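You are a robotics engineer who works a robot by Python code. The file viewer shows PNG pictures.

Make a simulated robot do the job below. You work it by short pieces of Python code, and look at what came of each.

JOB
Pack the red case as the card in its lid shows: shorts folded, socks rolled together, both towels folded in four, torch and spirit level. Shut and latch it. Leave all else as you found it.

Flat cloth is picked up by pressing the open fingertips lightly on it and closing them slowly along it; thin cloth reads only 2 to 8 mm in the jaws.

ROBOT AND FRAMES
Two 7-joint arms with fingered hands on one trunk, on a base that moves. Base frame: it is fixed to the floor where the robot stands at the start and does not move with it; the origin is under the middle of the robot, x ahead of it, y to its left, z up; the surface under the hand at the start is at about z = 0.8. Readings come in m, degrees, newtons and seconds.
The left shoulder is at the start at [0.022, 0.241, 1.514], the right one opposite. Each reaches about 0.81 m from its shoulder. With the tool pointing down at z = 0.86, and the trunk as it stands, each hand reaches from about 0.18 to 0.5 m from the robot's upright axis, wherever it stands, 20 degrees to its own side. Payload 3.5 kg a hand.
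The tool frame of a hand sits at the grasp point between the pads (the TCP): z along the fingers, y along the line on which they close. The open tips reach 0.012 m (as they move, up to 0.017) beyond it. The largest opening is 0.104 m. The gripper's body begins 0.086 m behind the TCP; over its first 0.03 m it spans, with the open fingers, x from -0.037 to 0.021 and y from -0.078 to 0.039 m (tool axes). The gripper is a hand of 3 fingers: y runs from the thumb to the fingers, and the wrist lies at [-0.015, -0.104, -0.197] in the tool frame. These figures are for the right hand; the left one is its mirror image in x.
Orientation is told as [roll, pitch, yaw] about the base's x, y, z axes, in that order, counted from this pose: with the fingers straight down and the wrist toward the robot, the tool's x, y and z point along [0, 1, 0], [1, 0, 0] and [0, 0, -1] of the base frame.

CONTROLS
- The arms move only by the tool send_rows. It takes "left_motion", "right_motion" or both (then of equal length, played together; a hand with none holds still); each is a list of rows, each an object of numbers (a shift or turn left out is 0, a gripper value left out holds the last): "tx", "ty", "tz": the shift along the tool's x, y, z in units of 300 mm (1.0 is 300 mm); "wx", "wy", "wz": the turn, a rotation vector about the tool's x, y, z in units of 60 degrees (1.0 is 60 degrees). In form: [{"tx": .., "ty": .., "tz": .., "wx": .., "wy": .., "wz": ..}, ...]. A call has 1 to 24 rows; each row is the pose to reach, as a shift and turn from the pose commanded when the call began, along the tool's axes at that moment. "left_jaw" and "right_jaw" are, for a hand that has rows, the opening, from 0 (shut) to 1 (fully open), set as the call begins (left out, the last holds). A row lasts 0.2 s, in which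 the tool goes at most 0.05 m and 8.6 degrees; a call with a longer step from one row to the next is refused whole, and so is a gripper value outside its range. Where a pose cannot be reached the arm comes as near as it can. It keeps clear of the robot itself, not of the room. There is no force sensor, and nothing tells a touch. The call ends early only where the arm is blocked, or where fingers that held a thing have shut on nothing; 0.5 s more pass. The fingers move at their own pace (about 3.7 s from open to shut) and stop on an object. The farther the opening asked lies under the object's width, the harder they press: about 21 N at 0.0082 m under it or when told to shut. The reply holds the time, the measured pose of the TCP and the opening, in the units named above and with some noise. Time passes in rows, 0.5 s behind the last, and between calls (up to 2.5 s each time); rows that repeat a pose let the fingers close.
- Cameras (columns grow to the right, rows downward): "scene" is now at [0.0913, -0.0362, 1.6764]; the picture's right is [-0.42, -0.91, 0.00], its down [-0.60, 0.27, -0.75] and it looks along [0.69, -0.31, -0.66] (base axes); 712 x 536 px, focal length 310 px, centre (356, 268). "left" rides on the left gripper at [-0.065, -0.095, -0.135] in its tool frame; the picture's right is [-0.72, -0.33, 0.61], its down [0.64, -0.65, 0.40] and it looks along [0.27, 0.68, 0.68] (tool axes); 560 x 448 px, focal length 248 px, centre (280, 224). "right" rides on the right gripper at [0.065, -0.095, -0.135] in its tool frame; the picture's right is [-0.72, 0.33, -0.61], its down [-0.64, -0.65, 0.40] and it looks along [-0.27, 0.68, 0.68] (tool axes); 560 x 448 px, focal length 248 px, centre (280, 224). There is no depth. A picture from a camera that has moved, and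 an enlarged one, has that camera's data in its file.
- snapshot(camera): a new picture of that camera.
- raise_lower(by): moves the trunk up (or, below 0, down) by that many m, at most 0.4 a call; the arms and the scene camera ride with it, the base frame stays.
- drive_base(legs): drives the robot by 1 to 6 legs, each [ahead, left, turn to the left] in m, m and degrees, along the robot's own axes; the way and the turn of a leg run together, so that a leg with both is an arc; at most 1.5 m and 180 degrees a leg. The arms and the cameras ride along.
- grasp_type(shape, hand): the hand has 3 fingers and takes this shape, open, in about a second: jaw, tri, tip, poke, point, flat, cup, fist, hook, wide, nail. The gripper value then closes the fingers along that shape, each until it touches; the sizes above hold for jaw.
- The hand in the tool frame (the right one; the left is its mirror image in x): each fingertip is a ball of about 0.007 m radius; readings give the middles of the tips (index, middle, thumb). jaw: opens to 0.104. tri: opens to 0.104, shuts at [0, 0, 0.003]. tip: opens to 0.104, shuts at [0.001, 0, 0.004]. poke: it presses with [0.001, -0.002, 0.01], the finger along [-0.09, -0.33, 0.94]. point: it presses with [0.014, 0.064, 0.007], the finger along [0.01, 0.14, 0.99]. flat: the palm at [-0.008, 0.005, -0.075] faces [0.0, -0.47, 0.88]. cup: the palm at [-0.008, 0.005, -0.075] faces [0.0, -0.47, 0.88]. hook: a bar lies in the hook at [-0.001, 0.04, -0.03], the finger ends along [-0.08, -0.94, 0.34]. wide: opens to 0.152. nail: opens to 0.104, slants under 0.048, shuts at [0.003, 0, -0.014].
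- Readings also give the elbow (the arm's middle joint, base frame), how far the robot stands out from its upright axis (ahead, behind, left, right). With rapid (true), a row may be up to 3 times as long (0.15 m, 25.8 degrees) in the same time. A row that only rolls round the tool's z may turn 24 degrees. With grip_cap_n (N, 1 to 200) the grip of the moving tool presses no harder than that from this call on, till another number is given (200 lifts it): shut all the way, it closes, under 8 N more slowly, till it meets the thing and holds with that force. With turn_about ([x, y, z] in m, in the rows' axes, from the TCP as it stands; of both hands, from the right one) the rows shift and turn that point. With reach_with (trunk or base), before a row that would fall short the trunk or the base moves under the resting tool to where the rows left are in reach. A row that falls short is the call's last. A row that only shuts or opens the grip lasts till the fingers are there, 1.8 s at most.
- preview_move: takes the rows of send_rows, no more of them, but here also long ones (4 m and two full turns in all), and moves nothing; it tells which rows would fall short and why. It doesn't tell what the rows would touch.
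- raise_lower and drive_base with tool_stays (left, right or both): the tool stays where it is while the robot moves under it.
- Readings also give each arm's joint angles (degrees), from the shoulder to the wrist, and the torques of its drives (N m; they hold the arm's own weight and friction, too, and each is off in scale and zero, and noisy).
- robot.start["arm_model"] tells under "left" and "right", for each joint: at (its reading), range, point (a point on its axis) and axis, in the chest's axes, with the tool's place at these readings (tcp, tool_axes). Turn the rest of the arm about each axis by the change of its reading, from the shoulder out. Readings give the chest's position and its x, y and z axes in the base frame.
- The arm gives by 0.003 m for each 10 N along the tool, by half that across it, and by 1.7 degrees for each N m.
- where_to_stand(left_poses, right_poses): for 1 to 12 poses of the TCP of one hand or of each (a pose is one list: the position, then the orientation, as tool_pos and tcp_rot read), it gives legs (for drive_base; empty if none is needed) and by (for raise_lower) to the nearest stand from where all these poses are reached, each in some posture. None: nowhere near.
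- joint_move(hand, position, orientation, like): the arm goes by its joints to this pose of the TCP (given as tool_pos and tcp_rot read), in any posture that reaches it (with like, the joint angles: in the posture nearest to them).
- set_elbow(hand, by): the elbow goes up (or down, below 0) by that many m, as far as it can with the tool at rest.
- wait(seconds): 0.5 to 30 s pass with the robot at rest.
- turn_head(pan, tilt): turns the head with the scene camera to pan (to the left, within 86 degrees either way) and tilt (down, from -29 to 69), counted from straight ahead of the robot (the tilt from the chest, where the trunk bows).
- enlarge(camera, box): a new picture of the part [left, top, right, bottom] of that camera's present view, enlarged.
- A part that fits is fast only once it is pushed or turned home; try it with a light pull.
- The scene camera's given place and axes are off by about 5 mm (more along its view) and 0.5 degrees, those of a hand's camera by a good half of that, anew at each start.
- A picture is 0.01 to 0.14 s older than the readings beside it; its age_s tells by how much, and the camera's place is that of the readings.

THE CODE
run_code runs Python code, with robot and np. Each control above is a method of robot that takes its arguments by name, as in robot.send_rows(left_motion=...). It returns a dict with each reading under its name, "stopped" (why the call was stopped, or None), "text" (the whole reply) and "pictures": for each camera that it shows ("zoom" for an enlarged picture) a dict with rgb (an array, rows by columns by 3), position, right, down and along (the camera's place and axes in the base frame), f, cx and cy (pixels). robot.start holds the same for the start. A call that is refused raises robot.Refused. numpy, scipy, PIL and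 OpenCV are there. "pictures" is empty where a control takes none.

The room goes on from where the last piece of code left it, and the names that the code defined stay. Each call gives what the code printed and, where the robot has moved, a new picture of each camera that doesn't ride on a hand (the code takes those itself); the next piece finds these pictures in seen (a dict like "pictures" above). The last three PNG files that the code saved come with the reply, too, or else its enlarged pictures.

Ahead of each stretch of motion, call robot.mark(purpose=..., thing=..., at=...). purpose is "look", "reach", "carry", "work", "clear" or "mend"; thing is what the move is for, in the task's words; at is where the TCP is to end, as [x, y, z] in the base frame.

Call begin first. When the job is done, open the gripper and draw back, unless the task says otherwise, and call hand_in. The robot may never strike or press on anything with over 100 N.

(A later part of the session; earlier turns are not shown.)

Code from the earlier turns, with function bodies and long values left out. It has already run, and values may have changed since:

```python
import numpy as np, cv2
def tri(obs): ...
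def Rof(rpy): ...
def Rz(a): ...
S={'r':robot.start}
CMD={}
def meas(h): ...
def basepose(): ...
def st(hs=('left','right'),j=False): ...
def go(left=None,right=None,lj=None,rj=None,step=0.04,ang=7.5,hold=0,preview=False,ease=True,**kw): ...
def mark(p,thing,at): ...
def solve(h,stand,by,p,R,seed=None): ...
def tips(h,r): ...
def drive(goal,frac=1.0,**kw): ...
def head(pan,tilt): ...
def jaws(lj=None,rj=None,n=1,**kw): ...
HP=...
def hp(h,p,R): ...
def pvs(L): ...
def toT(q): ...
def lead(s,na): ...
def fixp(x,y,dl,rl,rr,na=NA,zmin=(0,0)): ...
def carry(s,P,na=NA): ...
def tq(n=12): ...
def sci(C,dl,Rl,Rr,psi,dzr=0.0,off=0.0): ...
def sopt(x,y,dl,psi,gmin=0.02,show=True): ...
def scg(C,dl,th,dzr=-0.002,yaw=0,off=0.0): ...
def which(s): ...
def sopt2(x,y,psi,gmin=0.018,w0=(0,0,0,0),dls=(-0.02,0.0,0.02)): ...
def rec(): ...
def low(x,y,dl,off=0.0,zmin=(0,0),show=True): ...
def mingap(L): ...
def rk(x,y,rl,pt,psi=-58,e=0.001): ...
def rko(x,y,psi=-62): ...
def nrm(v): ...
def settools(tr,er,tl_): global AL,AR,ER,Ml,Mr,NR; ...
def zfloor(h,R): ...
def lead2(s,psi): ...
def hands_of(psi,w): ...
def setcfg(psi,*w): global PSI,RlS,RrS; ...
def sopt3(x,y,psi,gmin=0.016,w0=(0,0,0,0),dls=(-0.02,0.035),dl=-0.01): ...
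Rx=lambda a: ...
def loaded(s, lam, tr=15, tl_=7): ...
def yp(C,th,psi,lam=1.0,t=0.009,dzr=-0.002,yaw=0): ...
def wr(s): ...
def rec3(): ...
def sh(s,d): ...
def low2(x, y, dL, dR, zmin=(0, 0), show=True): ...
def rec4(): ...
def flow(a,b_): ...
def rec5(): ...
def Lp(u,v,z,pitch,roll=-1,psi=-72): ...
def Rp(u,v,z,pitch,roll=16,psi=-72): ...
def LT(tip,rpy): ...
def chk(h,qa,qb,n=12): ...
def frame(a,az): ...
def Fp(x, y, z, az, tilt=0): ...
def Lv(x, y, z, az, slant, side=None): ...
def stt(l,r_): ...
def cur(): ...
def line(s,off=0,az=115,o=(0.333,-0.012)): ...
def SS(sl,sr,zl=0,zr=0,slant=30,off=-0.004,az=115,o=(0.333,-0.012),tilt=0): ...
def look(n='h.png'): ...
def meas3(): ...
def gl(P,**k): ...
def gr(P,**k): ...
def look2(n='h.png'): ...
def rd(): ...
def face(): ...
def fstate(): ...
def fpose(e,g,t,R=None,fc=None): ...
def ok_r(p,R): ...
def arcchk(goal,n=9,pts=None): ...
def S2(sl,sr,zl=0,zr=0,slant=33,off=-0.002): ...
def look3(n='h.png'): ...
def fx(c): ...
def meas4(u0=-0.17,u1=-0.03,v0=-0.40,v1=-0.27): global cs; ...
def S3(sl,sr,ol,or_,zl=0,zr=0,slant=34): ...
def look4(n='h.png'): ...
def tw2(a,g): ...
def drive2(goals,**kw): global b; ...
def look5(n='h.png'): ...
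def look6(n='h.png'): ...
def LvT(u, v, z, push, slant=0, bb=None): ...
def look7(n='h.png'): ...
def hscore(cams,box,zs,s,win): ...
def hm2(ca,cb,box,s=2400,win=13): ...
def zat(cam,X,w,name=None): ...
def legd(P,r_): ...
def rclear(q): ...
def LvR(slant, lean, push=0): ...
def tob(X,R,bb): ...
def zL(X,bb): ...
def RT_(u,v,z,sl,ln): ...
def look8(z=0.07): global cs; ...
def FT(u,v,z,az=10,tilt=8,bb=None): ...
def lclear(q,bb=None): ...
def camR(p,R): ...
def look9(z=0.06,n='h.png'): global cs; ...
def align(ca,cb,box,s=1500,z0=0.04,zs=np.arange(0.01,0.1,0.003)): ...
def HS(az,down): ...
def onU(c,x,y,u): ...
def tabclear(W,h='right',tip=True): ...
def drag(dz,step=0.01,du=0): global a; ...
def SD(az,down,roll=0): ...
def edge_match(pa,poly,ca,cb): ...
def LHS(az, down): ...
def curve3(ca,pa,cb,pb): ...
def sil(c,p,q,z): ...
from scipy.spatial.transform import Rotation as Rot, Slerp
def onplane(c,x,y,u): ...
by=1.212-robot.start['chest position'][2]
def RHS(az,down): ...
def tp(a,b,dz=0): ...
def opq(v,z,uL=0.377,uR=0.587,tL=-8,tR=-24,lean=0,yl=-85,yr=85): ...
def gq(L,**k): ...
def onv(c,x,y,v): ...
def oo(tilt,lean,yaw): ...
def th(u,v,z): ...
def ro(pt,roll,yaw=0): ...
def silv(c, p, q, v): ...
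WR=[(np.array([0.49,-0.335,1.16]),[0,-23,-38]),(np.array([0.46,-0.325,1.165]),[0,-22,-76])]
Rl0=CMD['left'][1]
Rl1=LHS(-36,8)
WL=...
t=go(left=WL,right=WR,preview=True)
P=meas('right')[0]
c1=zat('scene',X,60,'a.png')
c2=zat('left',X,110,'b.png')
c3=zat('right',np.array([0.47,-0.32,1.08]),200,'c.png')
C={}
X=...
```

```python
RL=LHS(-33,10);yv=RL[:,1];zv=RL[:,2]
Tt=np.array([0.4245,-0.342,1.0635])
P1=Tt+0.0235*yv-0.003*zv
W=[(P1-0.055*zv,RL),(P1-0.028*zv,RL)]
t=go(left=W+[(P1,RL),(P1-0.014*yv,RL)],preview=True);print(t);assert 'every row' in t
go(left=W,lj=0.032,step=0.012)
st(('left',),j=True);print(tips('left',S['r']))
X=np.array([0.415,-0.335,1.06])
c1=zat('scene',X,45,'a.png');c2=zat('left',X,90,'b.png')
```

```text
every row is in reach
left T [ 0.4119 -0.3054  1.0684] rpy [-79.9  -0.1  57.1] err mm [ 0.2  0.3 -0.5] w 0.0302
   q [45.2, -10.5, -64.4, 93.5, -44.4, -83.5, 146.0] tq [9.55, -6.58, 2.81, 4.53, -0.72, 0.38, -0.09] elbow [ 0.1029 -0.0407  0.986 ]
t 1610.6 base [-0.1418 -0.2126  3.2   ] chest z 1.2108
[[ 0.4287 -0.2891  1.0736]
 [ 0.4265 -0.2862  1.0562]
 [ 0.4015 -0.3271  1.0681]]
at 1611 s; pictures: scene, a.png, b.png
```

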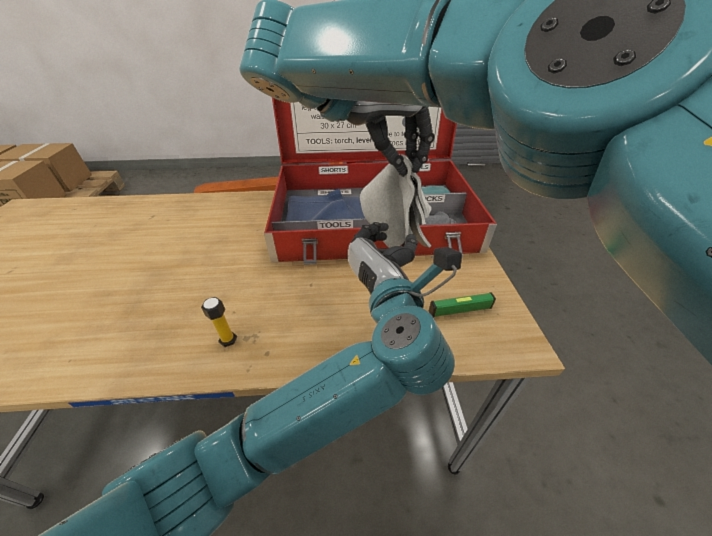

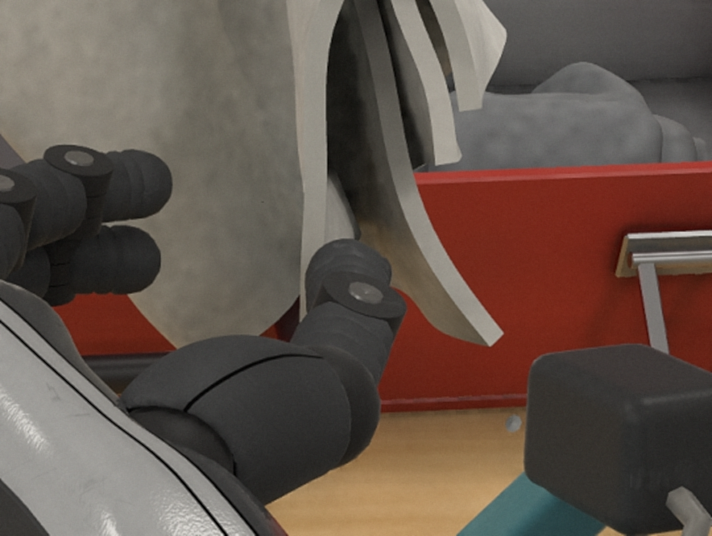

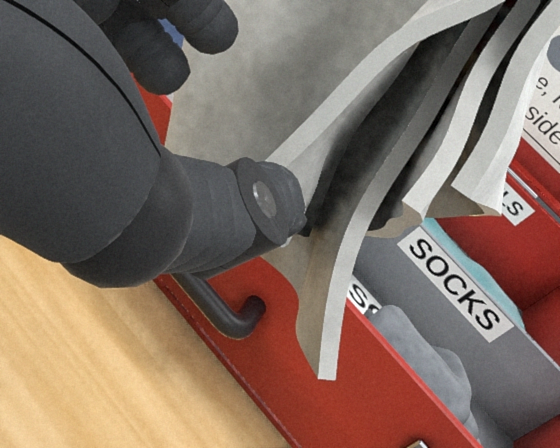

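```python
go(left=[(P1-0.02*zv-0.004*yv,RL),(P1-0.002*yv,RL)],step=0.008)
go(left=[(P1-0.016*yv+0.002*zv,RL)],lj=0.0,step=0.0026,ease=False,hold=2,grip_cap_n=22)
st(('left',),j=True);print(S['r']['left_fingertips'])
X=np.array([0.42,-0.335,1.06])
c1=zat('scene',X,45,'a.png');c2=zat('left',X,90,'b.png');c3=zat('right',X,90,'c.png')
```

```text
left T [ 0.4282 -0.3347  1.0636] rpy [-79.9  -0.1  57.1] err mm [ 0.5  0.5 -0.1] w 0.0
   q [62.0, -11.1, -79.0, 83.0, -29.0, -90.2, 162.4] tq [10.14, -4.98, 3.92, 3.21, -0.77, 0.22, -0.08] elbow [ 0.1544 -0.0432  1.046 ]
t 1614.0 base [-0.1418 -0.2126  3.2   ] chest z 1.2108
[[-0.0064, 0.0023, 0.0037], [0.0114, 0.0023, 0.0039], [-0.0009, -0.0088, 0.0035]]
at 1614 s; pictures: scene, a.png, b.png, c.png
```

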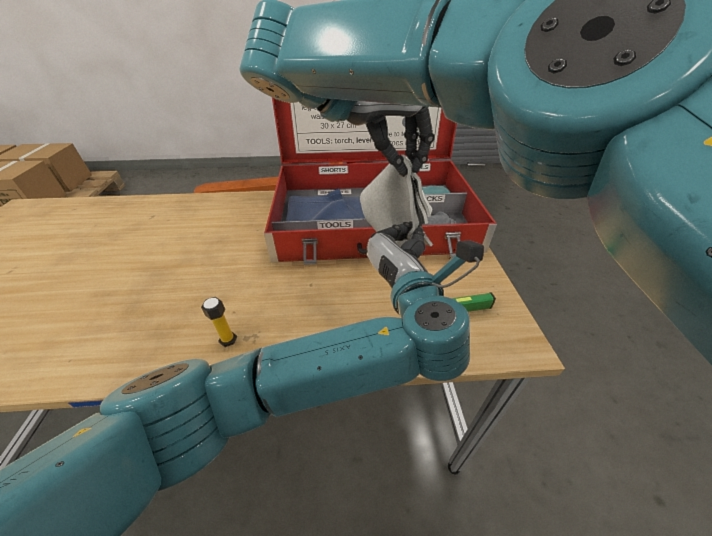

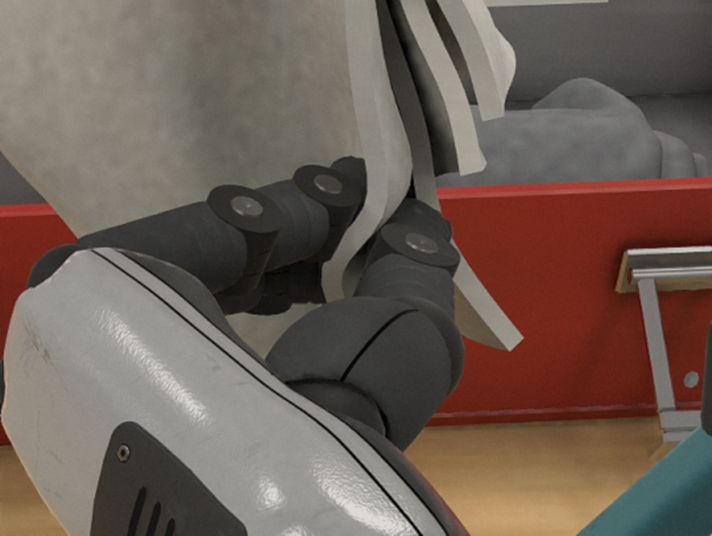

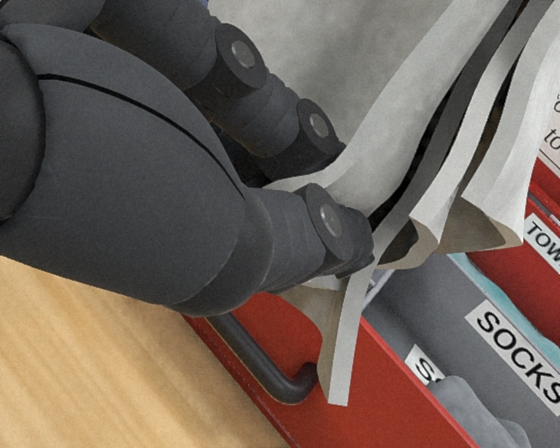

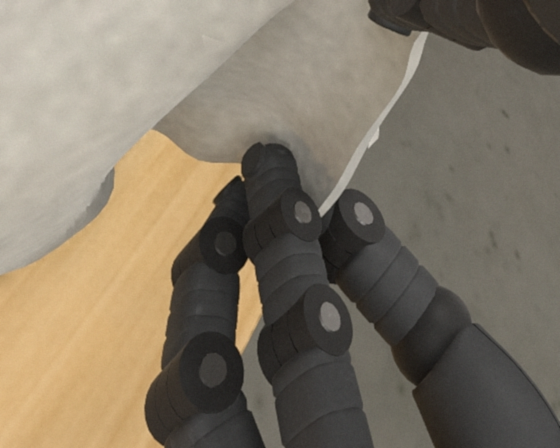

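```python
p,R=CMD['left']
go(left=[(p+0.006*yv+np.array([0,0,0.002]),R)],lj=0.016,step=0.002,ease=False)
go(left=[(p+0.006*yv+np.array([0,0,0.011]),R)],step=0.005)
go(left=[(p+0.001*yv+np.array([0,0,0.011]),R)],lj=0.0,step=0.002,ease=False,hold=2,grip_cap_n=22)
st(('left',),j=True);print(S['r']['left_fingertips'])
X=np.array([0.42,-0.335,1.07])
c1=zat('scene',X,45,'a.png');c2=zat('left',X,90,'b.png');c3=zat('right',X,90,'c.png')
```

```text
left T [ 0.4286 -0.3344  1.0744] rpy [-79.9  -0.1  57.1] err mm [ 0.3 -0.  -0.3] w 0.0
   q [65.3, -10.8, -80.5, 84.0, -25.5, -92.1, 163.4] tq [10.68, -4.18, 3.9, 2.87, -0.56, 0.21, -0.11] elbow [ 0.1641 -0.0411  1.059 ]
t 1617.9 base [-0.1418 -0.2126  3.2   ] chest z 1.2105
[[-0.0017, 0.007, 0.0048], [0.0103, 0.0025, 0.0038], [0.0017, -0.0107, 0.0036]]
at 1618 s; pictures: scene, a.png, b.png, c.png
```

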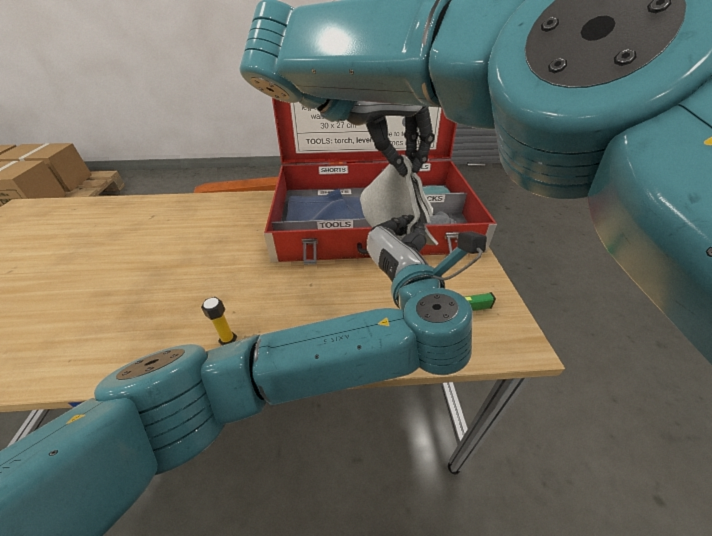

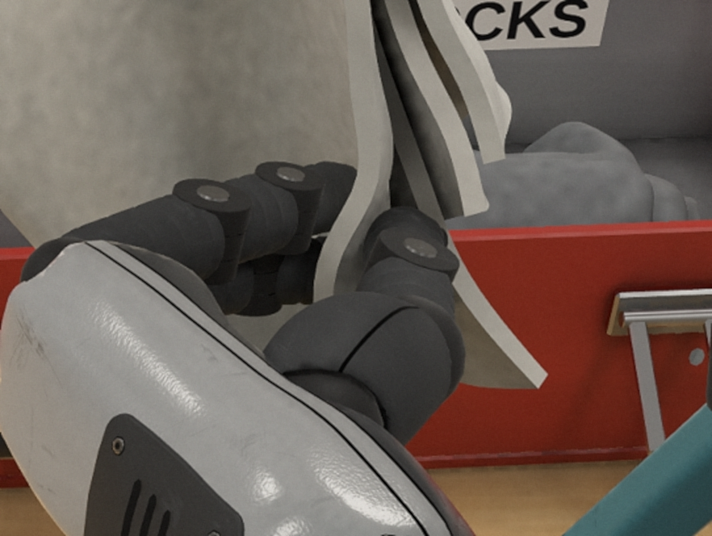

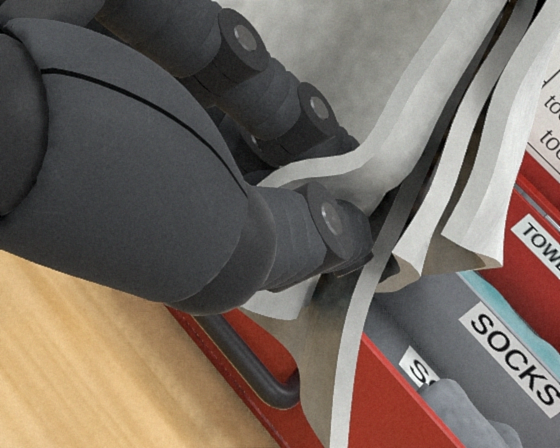

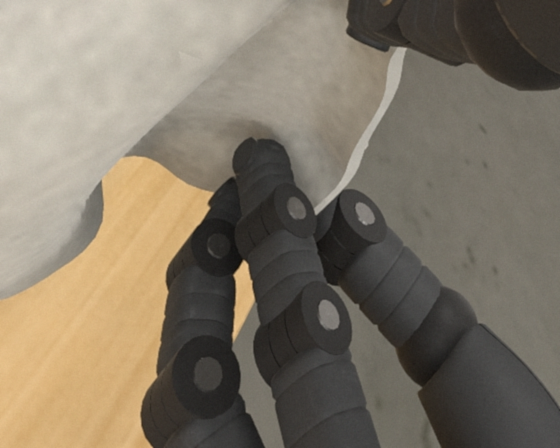

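```python
mark('mend','white towel',(0.48,-0.16,1.17))
jaws(rj=0.03,n=1)
WR=[(np.array([0.485,-0.36,1.20]),[0,-22,-55]),(np.array([0.52,-0.47,1.17]),[0,-22,-10])]
t=go(right=WR,preview=True);print(t);assert 'every row' in t
go(right=WR,step=0.03,ang=7.5)
Rl0=CMD['left'][1];Rl1=Rof([0,-25,-30]);sl=Slerp([0,1],Rot.from_matrix([Rl0,Rl1]))
Rr0=CMD['right'][1];Rr1=RHS(70,22);sr=Slerp([0,1],Rot.from_matrix([Rr0,Rr1]))
WL=[(np.array([0.45,-0.27,1.135]),sl(0.45).as_matrix()),(np.array([0.48,-0.16,1.17]),Rl1)]
WR=[(np.array([0.49,-0.47,1.08]),sr(0.5).as_matrix()),(np.array([0.45,-0.37,1.01]),Rr1)]
t=go(left=WL,right=WR,preview=True);print(t);assert 'every row' in t
go(left=WL,right=WR,rj=0.04,step=0.02,ang=6)
st(j=True)
X=np.array([0.48,-0.17,1.0])
c1=zat('scene',X,130,'a.png');c3=zat('right',X,170,'c.png');c2=zat('left',X+[0,0,0.05],200,'b.png')
```

```text
every row is in reach
every row is in reach
left T [ 0.4804 -0.1596  1.1698] rpy [  0.  -24.7 -30. ] err mm [ 0.4  0.4 -0.2] w 0.0
   q [116.2, 29.2, -98.5, 92.0, 65.2, -39.8, 48.7] tq [13.39, -0.55, 6.36, -1.51, -0.41, 0.52, 0.06] elbow [0.167  0.1655 1.295 ]
right T [ 0.4499 -0.3708  1.0098] rpy [ 67.8   0.  -20.2] err mm [-0.1 -0.8 -0.2] w 0.0403
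   q [68.5, 63.4, -81.3, 109.0, 2.4, -18.9, 151.0] tq [13.38, 4.21, 8.0, 2.19, -0.14, 0.12, -0.03] elbow [ 0.09   -0.6998  1.136 ]
t 1626.1 base [-0.1418 -0.2126  3.2   ] chest z 1.2108
at 1627 s; pictures: scene, a.png, c.png, b.png
```

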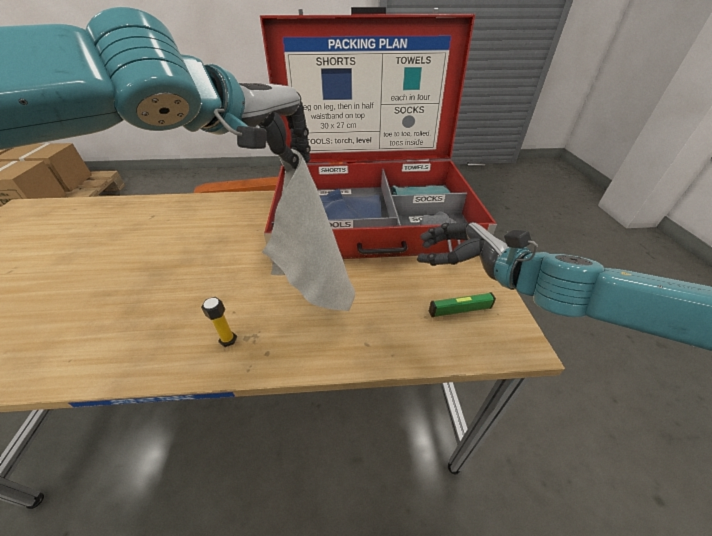

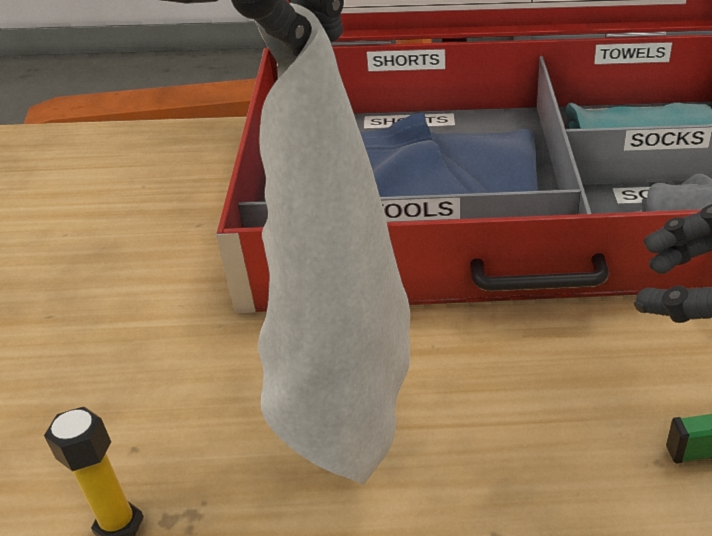

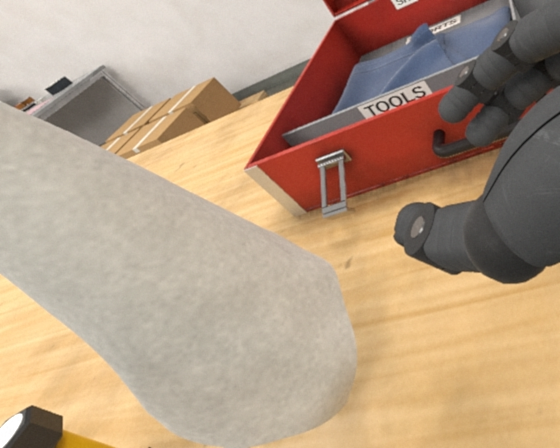

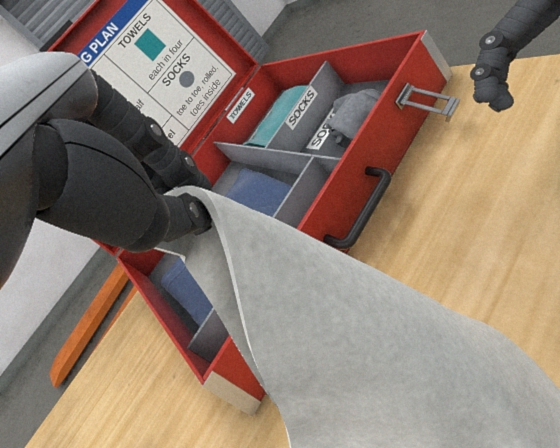

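```python
X=np.array([0.48,-0.15,1.0])
c1=zat('scene',X,120,'a.png');c3=zat('right',X,220,'c.png');c2=zat('left',X+[0,0,0.0],200,'b.png')
```

```text
at 1630 s; pictures: a.png, c.png, b.png
```

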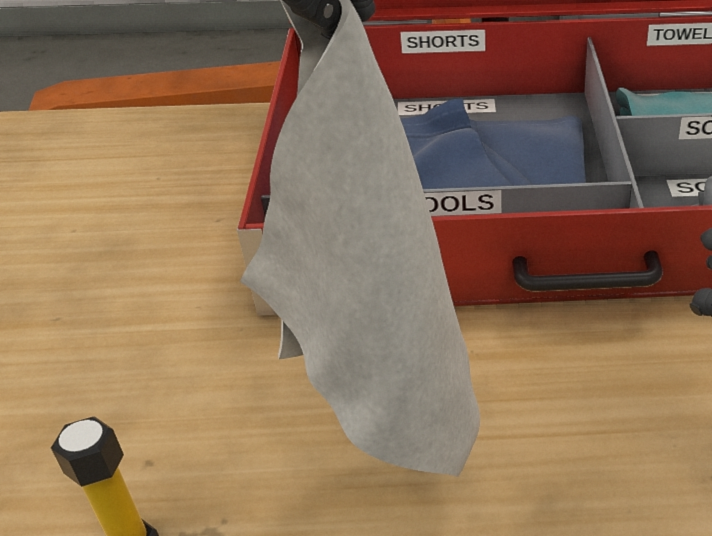

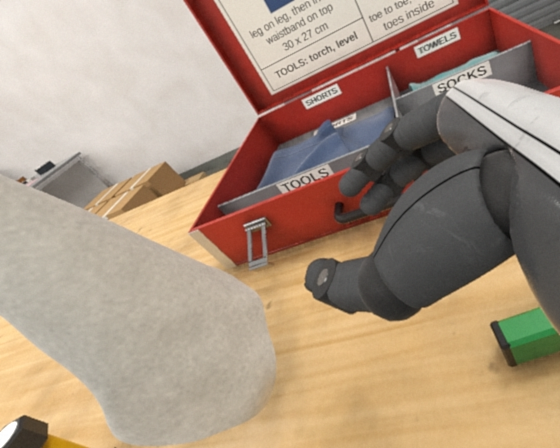

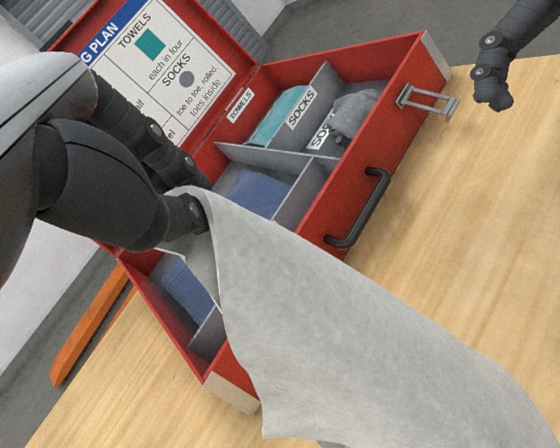

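```python
c1=zat('scene',X,120,'a.png');c2=zat('left',np.array([0.46,-0.12,0.97]),150,'b.png')
stand5=(-0.135,-0.225,-6)
for p,R in [((0.46,-0.13,1.165),Rof([0,-22,72])),((0.46,-0.13,1.165),Rof([0,-12,80])),((0.46,-0.13,1.165),Rz(70)@Rx(15)@Rof([0,-15,0]))]:
    print(solve('left',stand5,by,np.array(p),R,seed=[121,-10,-122,44,81,-112,114]))
```

```text
(array([ 127.5714,   -7.3523, -129.3932,   55.7327,   90.8351, -111.3316,  119.6689]), np.float64(0.5395999135049802))
(array([ 126.3848,   -7.8631, -130.4596,   44.9452,   99.9217, -111.974 ,  118.6418]), np.float64(0.5578016217550812))
(array([ 122.7795,  -15.6923, -142.0299,   31.1534,  103.8771, -112.    ,   92.2899]), np.float64(0.5743633283869819))
at 1632 s; pictures: a.png, b.png
```

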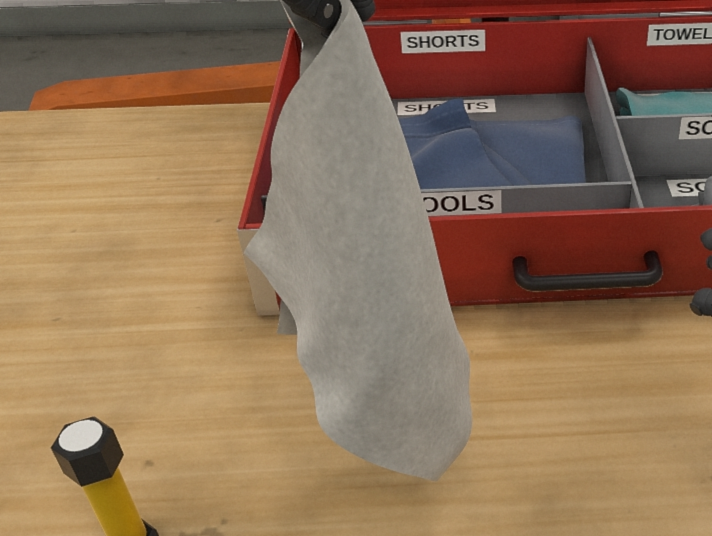

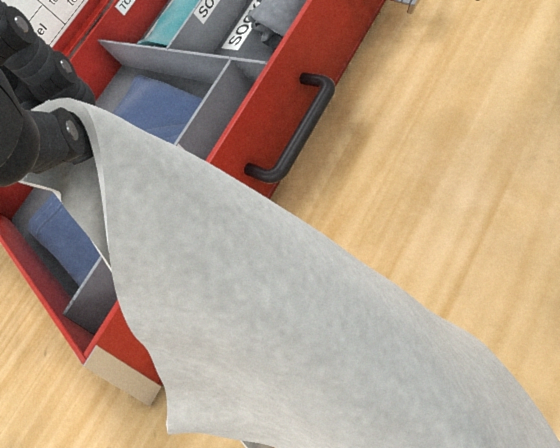

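```python
print(tri([(c1,244,252),(c2,167,432)]))
mark('mend','white towel corner',(0.37,-0.20,0.98))
drive(stand5,tool_stays='both')
WL=[(np.array([0.47,-0.145,1.168]),[0,-22,22]),(np.array([0.465,-0.13,1.165]),[0,-18,76])]
WR=[(np.array([0.39,-0.32,0.995]),RHS(55,15)),(np.array([0.345,-0.235,0.98]),RHS(40,8))]
t=go(left=WL,right=WR,preview=True);print(t);assert 'every row' in t
go(left=WL,right=WR,step=0.02,ang=4.5)
head(5,45)
st(j=True)
X=np.array([0.43,-0.14,1.0])
c1=zat('scene',X,110,'a.png');c3=zat('right',X,170,'c.png')
```

```text
(array([ 0.5052, -0.0753,  0.9977]), [array([ 0.4, -0. ]), array([-0.2,  0.5])])
left T [ 0.4805 -0.1611  1.1701] rpy [  0.  -24.9 -30.1] err mm [0. 0. 0.] w 0.0
right T [ 0.4495 -0.3714  1.0096] rpy [ 68.    0.1 -20.1] err mm [0. 0. 0.] w 0.0403
t 1634.5 base [-0.131  -0.2251 -6.4   ] chest z 1.2116
every row is in reach
left T [ 0.4652 -0.1299  1.1651] rpy [  0.1 -18.1  75.8] err mm [0.2 0.1 0.1] w 0.0
   q [124.2, -5.8, -123.5, 49.5, 87.3, -115.3, 118.3] tq [14.42, 2.53, 2.23, -3.45, -0.66, -0.31, 0.04] elbow [ 0.2197 -0.0782  1.331 ]
right T [ 0.3447 -0.2357  0.9803] rpy [ 81.8   0.1 -49.9] err mm [-0.3 -0.7  0.3] w 0.0403
   q [29.9, 14.7, -69.5, 114.1, -48.7, -70.3, 154.6] tq [9.03, -3.32, 3.67, 5.96, -0.61, 0.22, -0.07] elbow [ 0.0197 -0.5361  0.938 ]
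t 1641.6 base [-0.131  -0.2251 -6.4   ] chest z 1.2115
at 1642 s; pictures: scene, a.png, c.png
```

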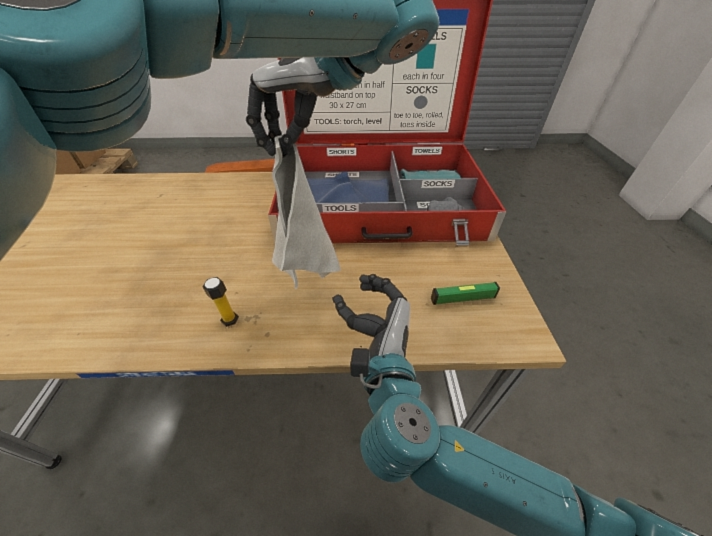

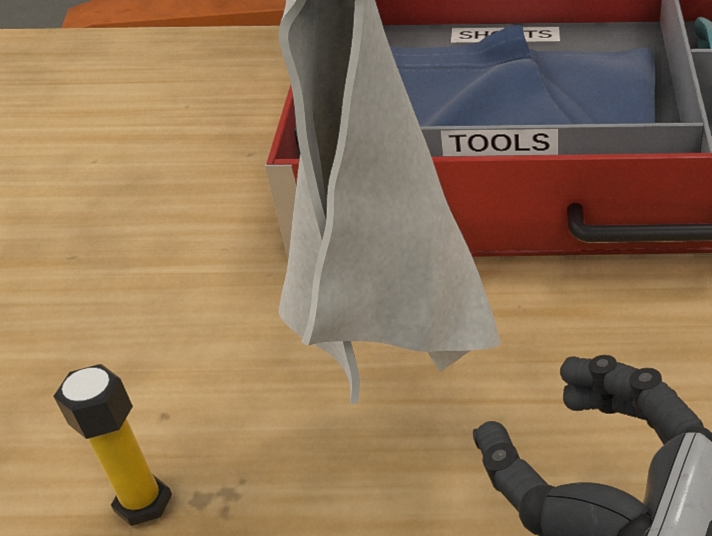

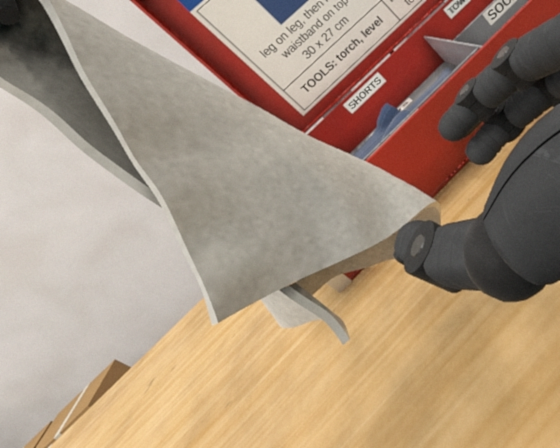

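```python
X=np.array([0.40,-0.12,0.99])
c1=zat('scene',X,70,'a.png');c3=zat('right',X,110,'c.png')
```

```text
at 1642 s; pictures: a.png, c.png
```

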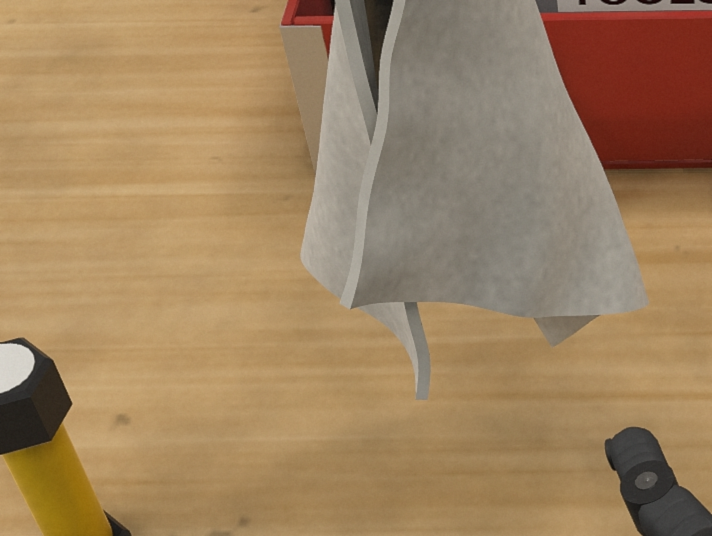

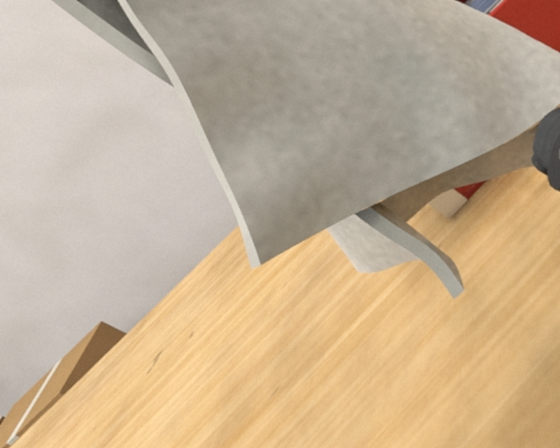

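```python
print('corner',tri([(c1,347,305),(c3,255,266)]))
print('far corner',tri([(c1,422,399),(c3,458,295)]))
print('hem');o=curve3(c1,[(355,265),(362,210),(374,150),(387,80),(395,20)],c3,[(255,266),(240,222),(215,165),(190,112),(165,65),(125,5)])
print('low');o=curve3(c1,[(385,303),(430,302),(480,307),(530,316),(600,314)],c3,[(260,265),(300,243),(350,215),(420,183),(480,155),(540,120),(559,100)])
print(CMD['left'][0])
```

```text
corner (array([ 0.38  , -0.1195,  0.9936]), [array([-0.9,  0.8]), array([ 0.5, -1.5])])
far corner (array([ 0.3986, -0.1324,  0.9261]), [array([-0.5,  0.5]), array([ 0.1, -0.8])])
hem
(355, 265) [ 0.3875 -0.1231  1.0047] [238. 218.] 0.3
(362, 210) [ 0.3979 -0.1263  1.0192] [214. 162.] 0.3
(374, 150) [ 0.4061 -0.1318  1.0373] [183. 100.] 0.2
(387, 80) [ 0.4124 -0.1385  1.06  ] [140.  28.] 0.2
(395, 20) [ 0.4288 -0.1372  1.0689] [125.   5.] 22.6
low
(385, 303) [ 0.3928 -0.1286  0.9819] [319. 232.] 0.0
(430, 302) [ 0.4063 -0.1403  0.9685] [383. 200.] 0.2
(480, 307) [ 0.4173 -0.155   0.9546] [443. 172.] 0.0
(530, 316) [ 0.422  -0.1717  0.9449] [494. 147.] 0.4
(600, 314) [ 0.4354 -0.1961  0.9319] [556. 104.] 0.0
[ 0.465 -0.13   1.165]
at 1642 s; pictures: none, as the robot has not moved
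```

```python
Q=np.array([0.403,-0.134,0.998])
for az in (5,12,20,28):
    for dn in (10,25,35):
        R=RHS(az,dn)
        t=go(right=[(Q-0.05*R[:,2],R),(Q,R)],preview=True)
        print(az,dn,solve('right',basepose(),by,Q,R,seed=S['r']['right_joint angles']),t[:60])
```

```text
5 10 (None, np.float64(0.5501190561921091)) right hand would fall short: row 5, 6, 7 (row 5: the arm wou
5 25 (None, np.float64(0.5419598378383965)) right hand would fall short: row 5, 6, 7, 8 (row 5: the arm 
5 35 (None, np.float64(0.5443050621833287)) right hand would fall short: row 5, 6, 7, 8, 9 (row 5: the a
12 10 (None, np.float64(0.5257114093385555)) right hand would fall short: row 5, 6 (row 5: the arm would 
12 25 (None, np.float64(0.5178858482834572)) right hand would fall short: row 5, 6, 7 (row 5: the arm wou
12 35 (None, np.float64(0.5212469736650844)) right hand would fall short: row 5, 6, 7, 8 (row 5: the arm 
20 10 (array([ 40.4931, -20.    , -71.8246,  73.5083, -55.2467, -89.4449, 162.049 ]), np.float64(0.49953009568688833)) every row is in reach
20 25 (array([  52.1628,  -20.    ,  -75.6994,   76.3689,  -31.9139, -101.6328,  153.5014]), np.float64(0.4919087117941111)) every row is in reach
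20 35 (array([  66.7706,  -20.    ,  -83.1991,   74.7931,   -5.9868, -108.6771,  157.652 ]), np.float64(0.4962285032260519)) every row is in reach
28 10 (array([ 36.6608, -14.9963, -68.5025,  81.9531, -55.4757, -79.922 , 156.398 ]), np.float64(0.4759889736694436)) every row is in reach
28 25 (array([ 40.6006, -17.9322, -65.3884,  84.5266, -42.5389, -89.0265, 139.7068]), np.float64(0.46835171936653863)) every row is in reach
28 35 (array([ 46.1853, -20.    , -64.4544,  82.9157, -32.8456, -96.7847, 132.7953]), np.float64(0.473348665428255)) every row is in reach
at 1642 s; pictures: scene
```

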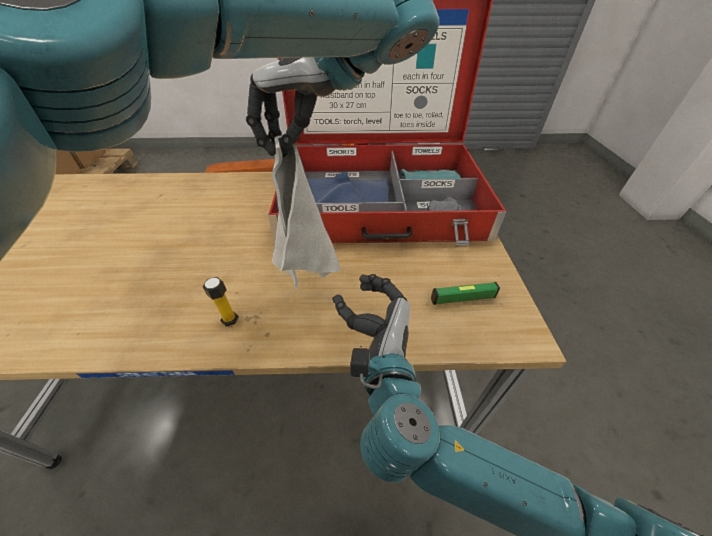

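```python
RR=RHS(22,20);yv=RR[:,1];zv=RR[:,2]
W=[(Q-0.075*zv+0.03*yv,RHS(30,15)),(Q-0.042*zv,RR)]
t=go(right=W+[(Q,RR)],preview=True);print(t);assert 'every row' in t
go(right=W,rj=0.062,step=0.015,ang=5)
st(('right',),j=True);print(tips('right',S['r']))
X=np.array([0.395,-0.125,0.995])
c1=zat('scene',X,55,'a.png');c3=zat('right',X,110,'c.png')
```

```text
every row is in reach
right T [ 0.3665 -0.1492  1.0119] rpy [ 70.    0.1 -68.2] err mm [ 0.  -0.4 -0.5] w 0.0592
   q [45.7, -15.0, -76.3, 89.7, -41.2, -103.1, 150.3] tq [11.24, -9.48, 3.71, 5.42, -0.53, 0.15, -0.05] elbow [ 0.0944 -0.3872  0.992 ]
t 1643.9 base [-0.131  -0.2251 -6.4   ] chest z 1.2118
[[ 0.386  -0.1817  1.0157]
 [ 0.3805 -0.1843  1.0002]
 [ 0.3549 -0.1129  1.0112]]
at 1644 s; pictures: scene, a.png, c.png
```

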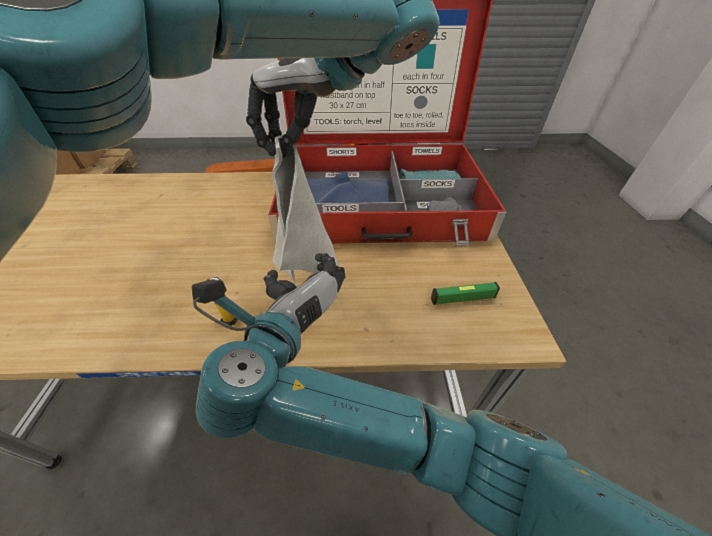

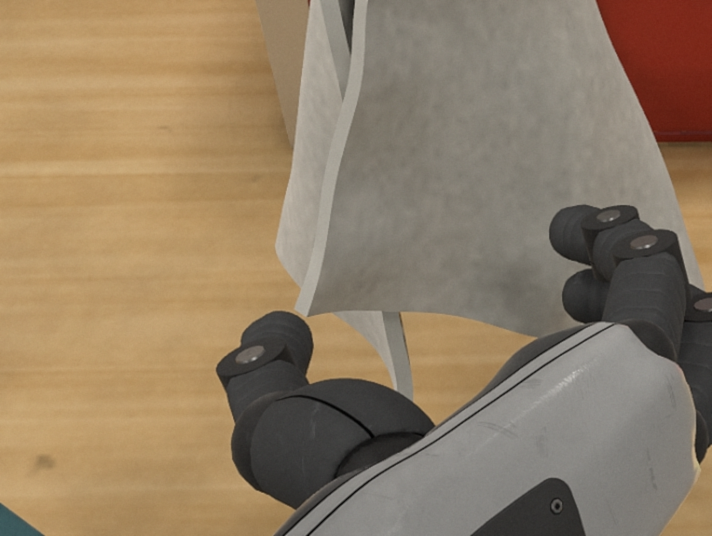

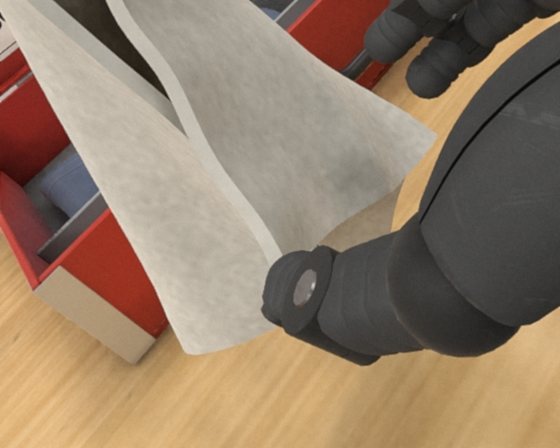

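```python
o=curve3(c1,[(312,275),(324,215),(337,160),(352,100)],c3,[(285,275),(272,248),(240,205),(205,155),(180,105),(150,58)])
for _,X_,_2 in o: print(np.round(RR.T@(X_-Q),4))
assert abs((RR.T@(o[0][1]-Q))[1]+0.016)<0.008
go(right=[(Q-0.002*yv,RR)],step=0.011)
go(right=[(Q+0.002*zv,RR)],rj=0.0,step=0.0004,ease=False,hold=5,grip_cap_n=22)
st(('right',),j=True);print(S['r']['right_fingertips'])
c1=zat('scene',X,55,'a.png');c3=zat('right',X,110,'c.png')
```

```text
(312, 275) [ 0.3796 -0.1175  1.0088] [264. 237.] 0.0
(324, 215) [ 0.3903 -0.1206  1.0191] [230. 190.] 0.2
(337, 160) [ 0.4002 -0.1239  1.0284] [202. 149.] 0.1
(352, 100) [ 0.407  -0.1289  1.042 ] [175.  97.] 0.2
[ 0.0048 -0.024  -0.0183]
[ 0.0175 -0.0172 -0.0135]
[ 0.029  -0.0104 -0.0093]
[ 0.0433 -0.0033 -0.0098]
Traceback (most recent call last):
  File "code668", line 3, in <module>
    assert abs((RR.T@(o[0][1]-Q))[1]+0.016)<0.008
           ^^^^^^^^^^^^^^^^^^^^^^^^^^^^^^^^^^^^^^
AssertionError
at 1644 s; pictures: none, as the robot has not moved
```

```python
Q2=Q-0.007*yv-0.004*zv+0.003*RR[:,0]
t=go(right=[(Q2-0.025*zv,RR),(Q2,RR)],preview=True);print(t);assert 'every row' in t
go(right=[(Q2-0.028*zv,RR),(Q2,RR)],step=0.011)
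go(right=[(Q2+0.002*zv+0.002*yv,RR)],rj=0.0,step=0.0005,ease=False,hold=6,grip_cap_n=22)
st(('right',),j=True);print(S['r']['right_fingertips'])
c1=zat('scene',X,55,'a.png');c3=zat('right',X,110,'c.png')
```

```text
every row is in reach
right T [ 0.3998 -0.1298  1.0011] rpy [ 70.    0.1 -68. ] err mm [-0.5 -0.1 -0.4] w 0.0
   q [54.0, -18.1, -80.0, 77.5, -31.5, -100.1, 159.3] tq [12.31, -9.26, 4.46, 4.6, -0.59, 0.05, -0.03] elbow [ 0.1194 -0.375   1.023 ]
t 1651.0 base [-0.131  -0.2251 -6.4   ] chest z 1.2116
[[0.0072, 0.0025, 0.0038], [-0.0076, 0.0006, 0.0049], [0.0019, -0.0104, 0.0038]]
at 1651 s; pictures: scene, a.png, c.png
```

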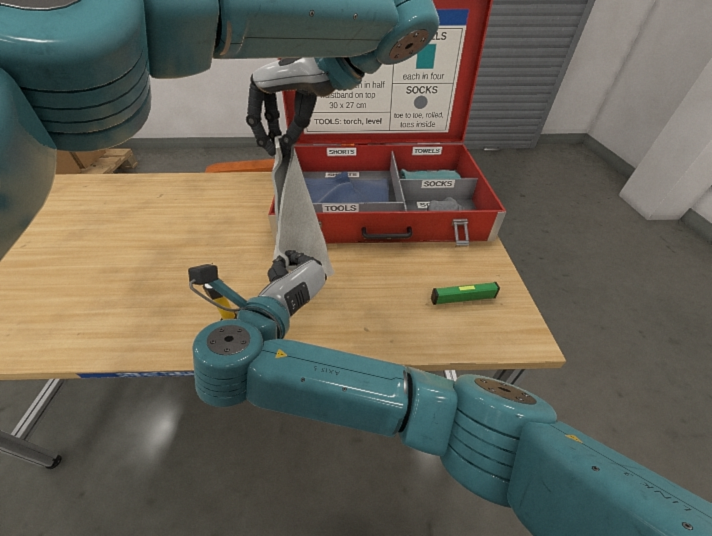

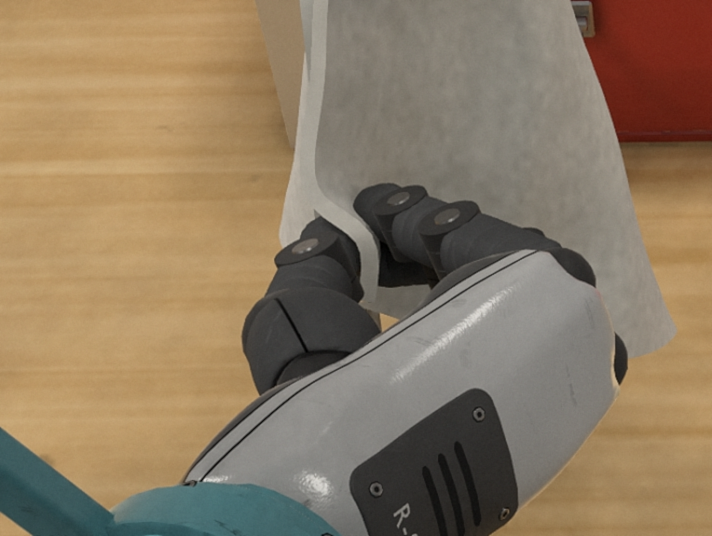

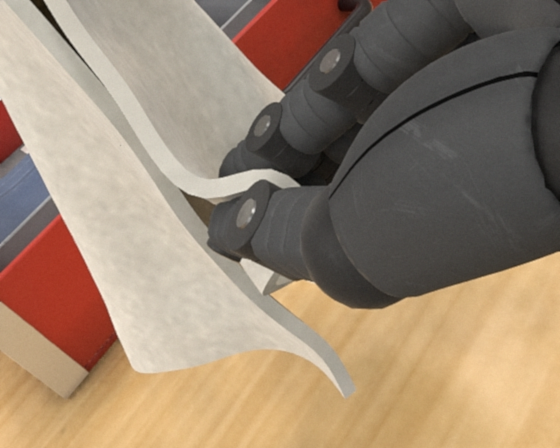

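```python
pr,Rr=CMD['right'];pl,Rl=CMD['left']
Rf=Rof([0,-15,0])
d0=(pr-pl);n0=np.linalg.norm(d0);d0=d0/n0;d1=np.array([0,-1.,0]);om=np.arccos(d0@d1)
sl=Slerp([0,1],Rot.from_matrix([Rl,Rf]));sr=Slerp([0,1],Rot.from_matrix([Rr,Rf]))
WL=[];WR=[]
for t in np.linspace(0,1,9)[1:]:
    d=(np.sin((1-t)*om)*d0+np.sin(t*om)*d1)/np.sin(om)
    p=pl+(np.array([0.56,-0.118,1.085])-pl)*np.array([t,t,t**1.8])
    q=p+d*(n0+(0.192-n0)*t)
    WL.append((p,sl(min(1,t*1.35)).as_matrix()));WR.append((q,sr(t).as_matrix()))
    A=hp('left',*WL[-1]);Bq=hp('right',*WR[-1])
    if isinstance(A,tuple): A,ra=A;Bq,rb=Bq
    else: ra=HP[:,3];rb=HP[:,3]
    D=np.linalg.norm(A[:,None,:3]-Bq[None,:,:3],axis=2)-ra[:,None]-rb[None]
    print(np.round(p,3),np.round(q,3),round(D.min(),3))
t=go(left=WL,right=WR,preview=True);print(t)
```

```text
[ 0.477 -0.128  1.163] [ 0.413 -0.163  1.001] 0.136
[ 0.489 -0.127  1.158] [ 0.428 -0.196  1.004] 0.127
[ 0.501 -0.126  1.151] [ 0.445 -0.226  1.011] 0.118
[ 0.513 -0.124  1.142] [ 0.465 -0.254  1.021] 0.096
[ 0.524 -0.122  1.131] [ 0.486 -0.277  1.035] 0.062
[ 0.536 -0.121  1.117] [ 0.51  -0.295  1.05 ] 0.04
[ 0.548 -0.12   1.102] [ 0.534 -0.306  1.068] 0.024
[ 0.56  -0.118  1.085] [ 0.56  -0.31   1.085] 0.018
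every row is in reach
at 1651 s; pictures: scene
```

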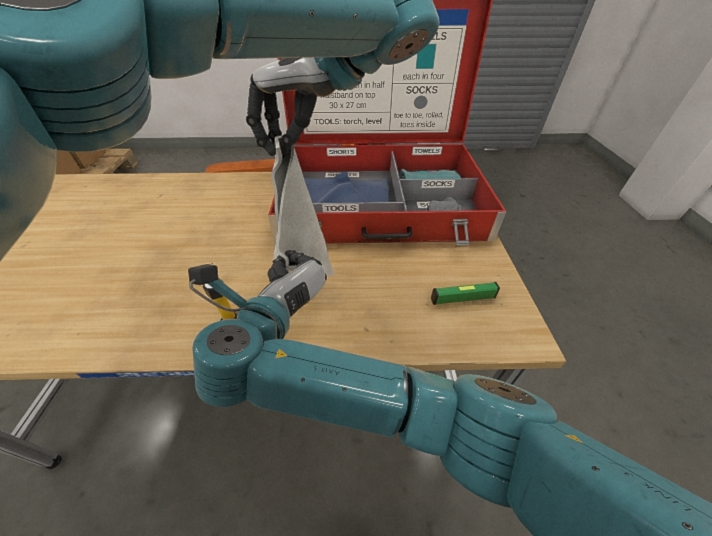

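```python
mark('mend','white towel',(0.56,-0.31,1.085))
go(left=WL,right=WR,step=0.02,ang=5.5)
head(4,52)
st(j=True)
c1=zat('scene',(0.56,-0.215,0.95),115,'a.png')
c2=zat('left',(0.57,-0.2,0.95),170,'b.png')
c3=zat('right',(0.57,-0.23,0.95),170,'c.png')
```

```text
left T [ 0.5598 -0.1184  1.0848] rpy [ -0.1 -15.2  -0.1] err mm [-0.2 -0.4 -0.2] w 0.0
   q [121.1, 29.1, -120.1, 85.1, 59.7, -52.5, 79.3] tq [14.01, -0.62, 5.27, -2.49, -0.53, 0.19, 0.01] elbow [0.2252 0.1014 1.308 ]
right T [ 0.5609 -0.3109  1.0847] rpy [ -0.  -14.9  -0.1] err mm [ 0.9 -0.9 -0.3] w 0.0
   q [96.6, 6.2, -80.2, 60.7, 44.4, -64.2, 54.4] tq [20.82, -0.12, 6.72, 1.14, -0.35, 0.34, 0.01] elbow [ 0.2017 -0.5105  1.211 ]
t 1657.0 base [-0.131  -0.2251 -6.4   ] chest z 1.2111
at 1658 s; pictures: scene, a.png, b.png, c.png
```

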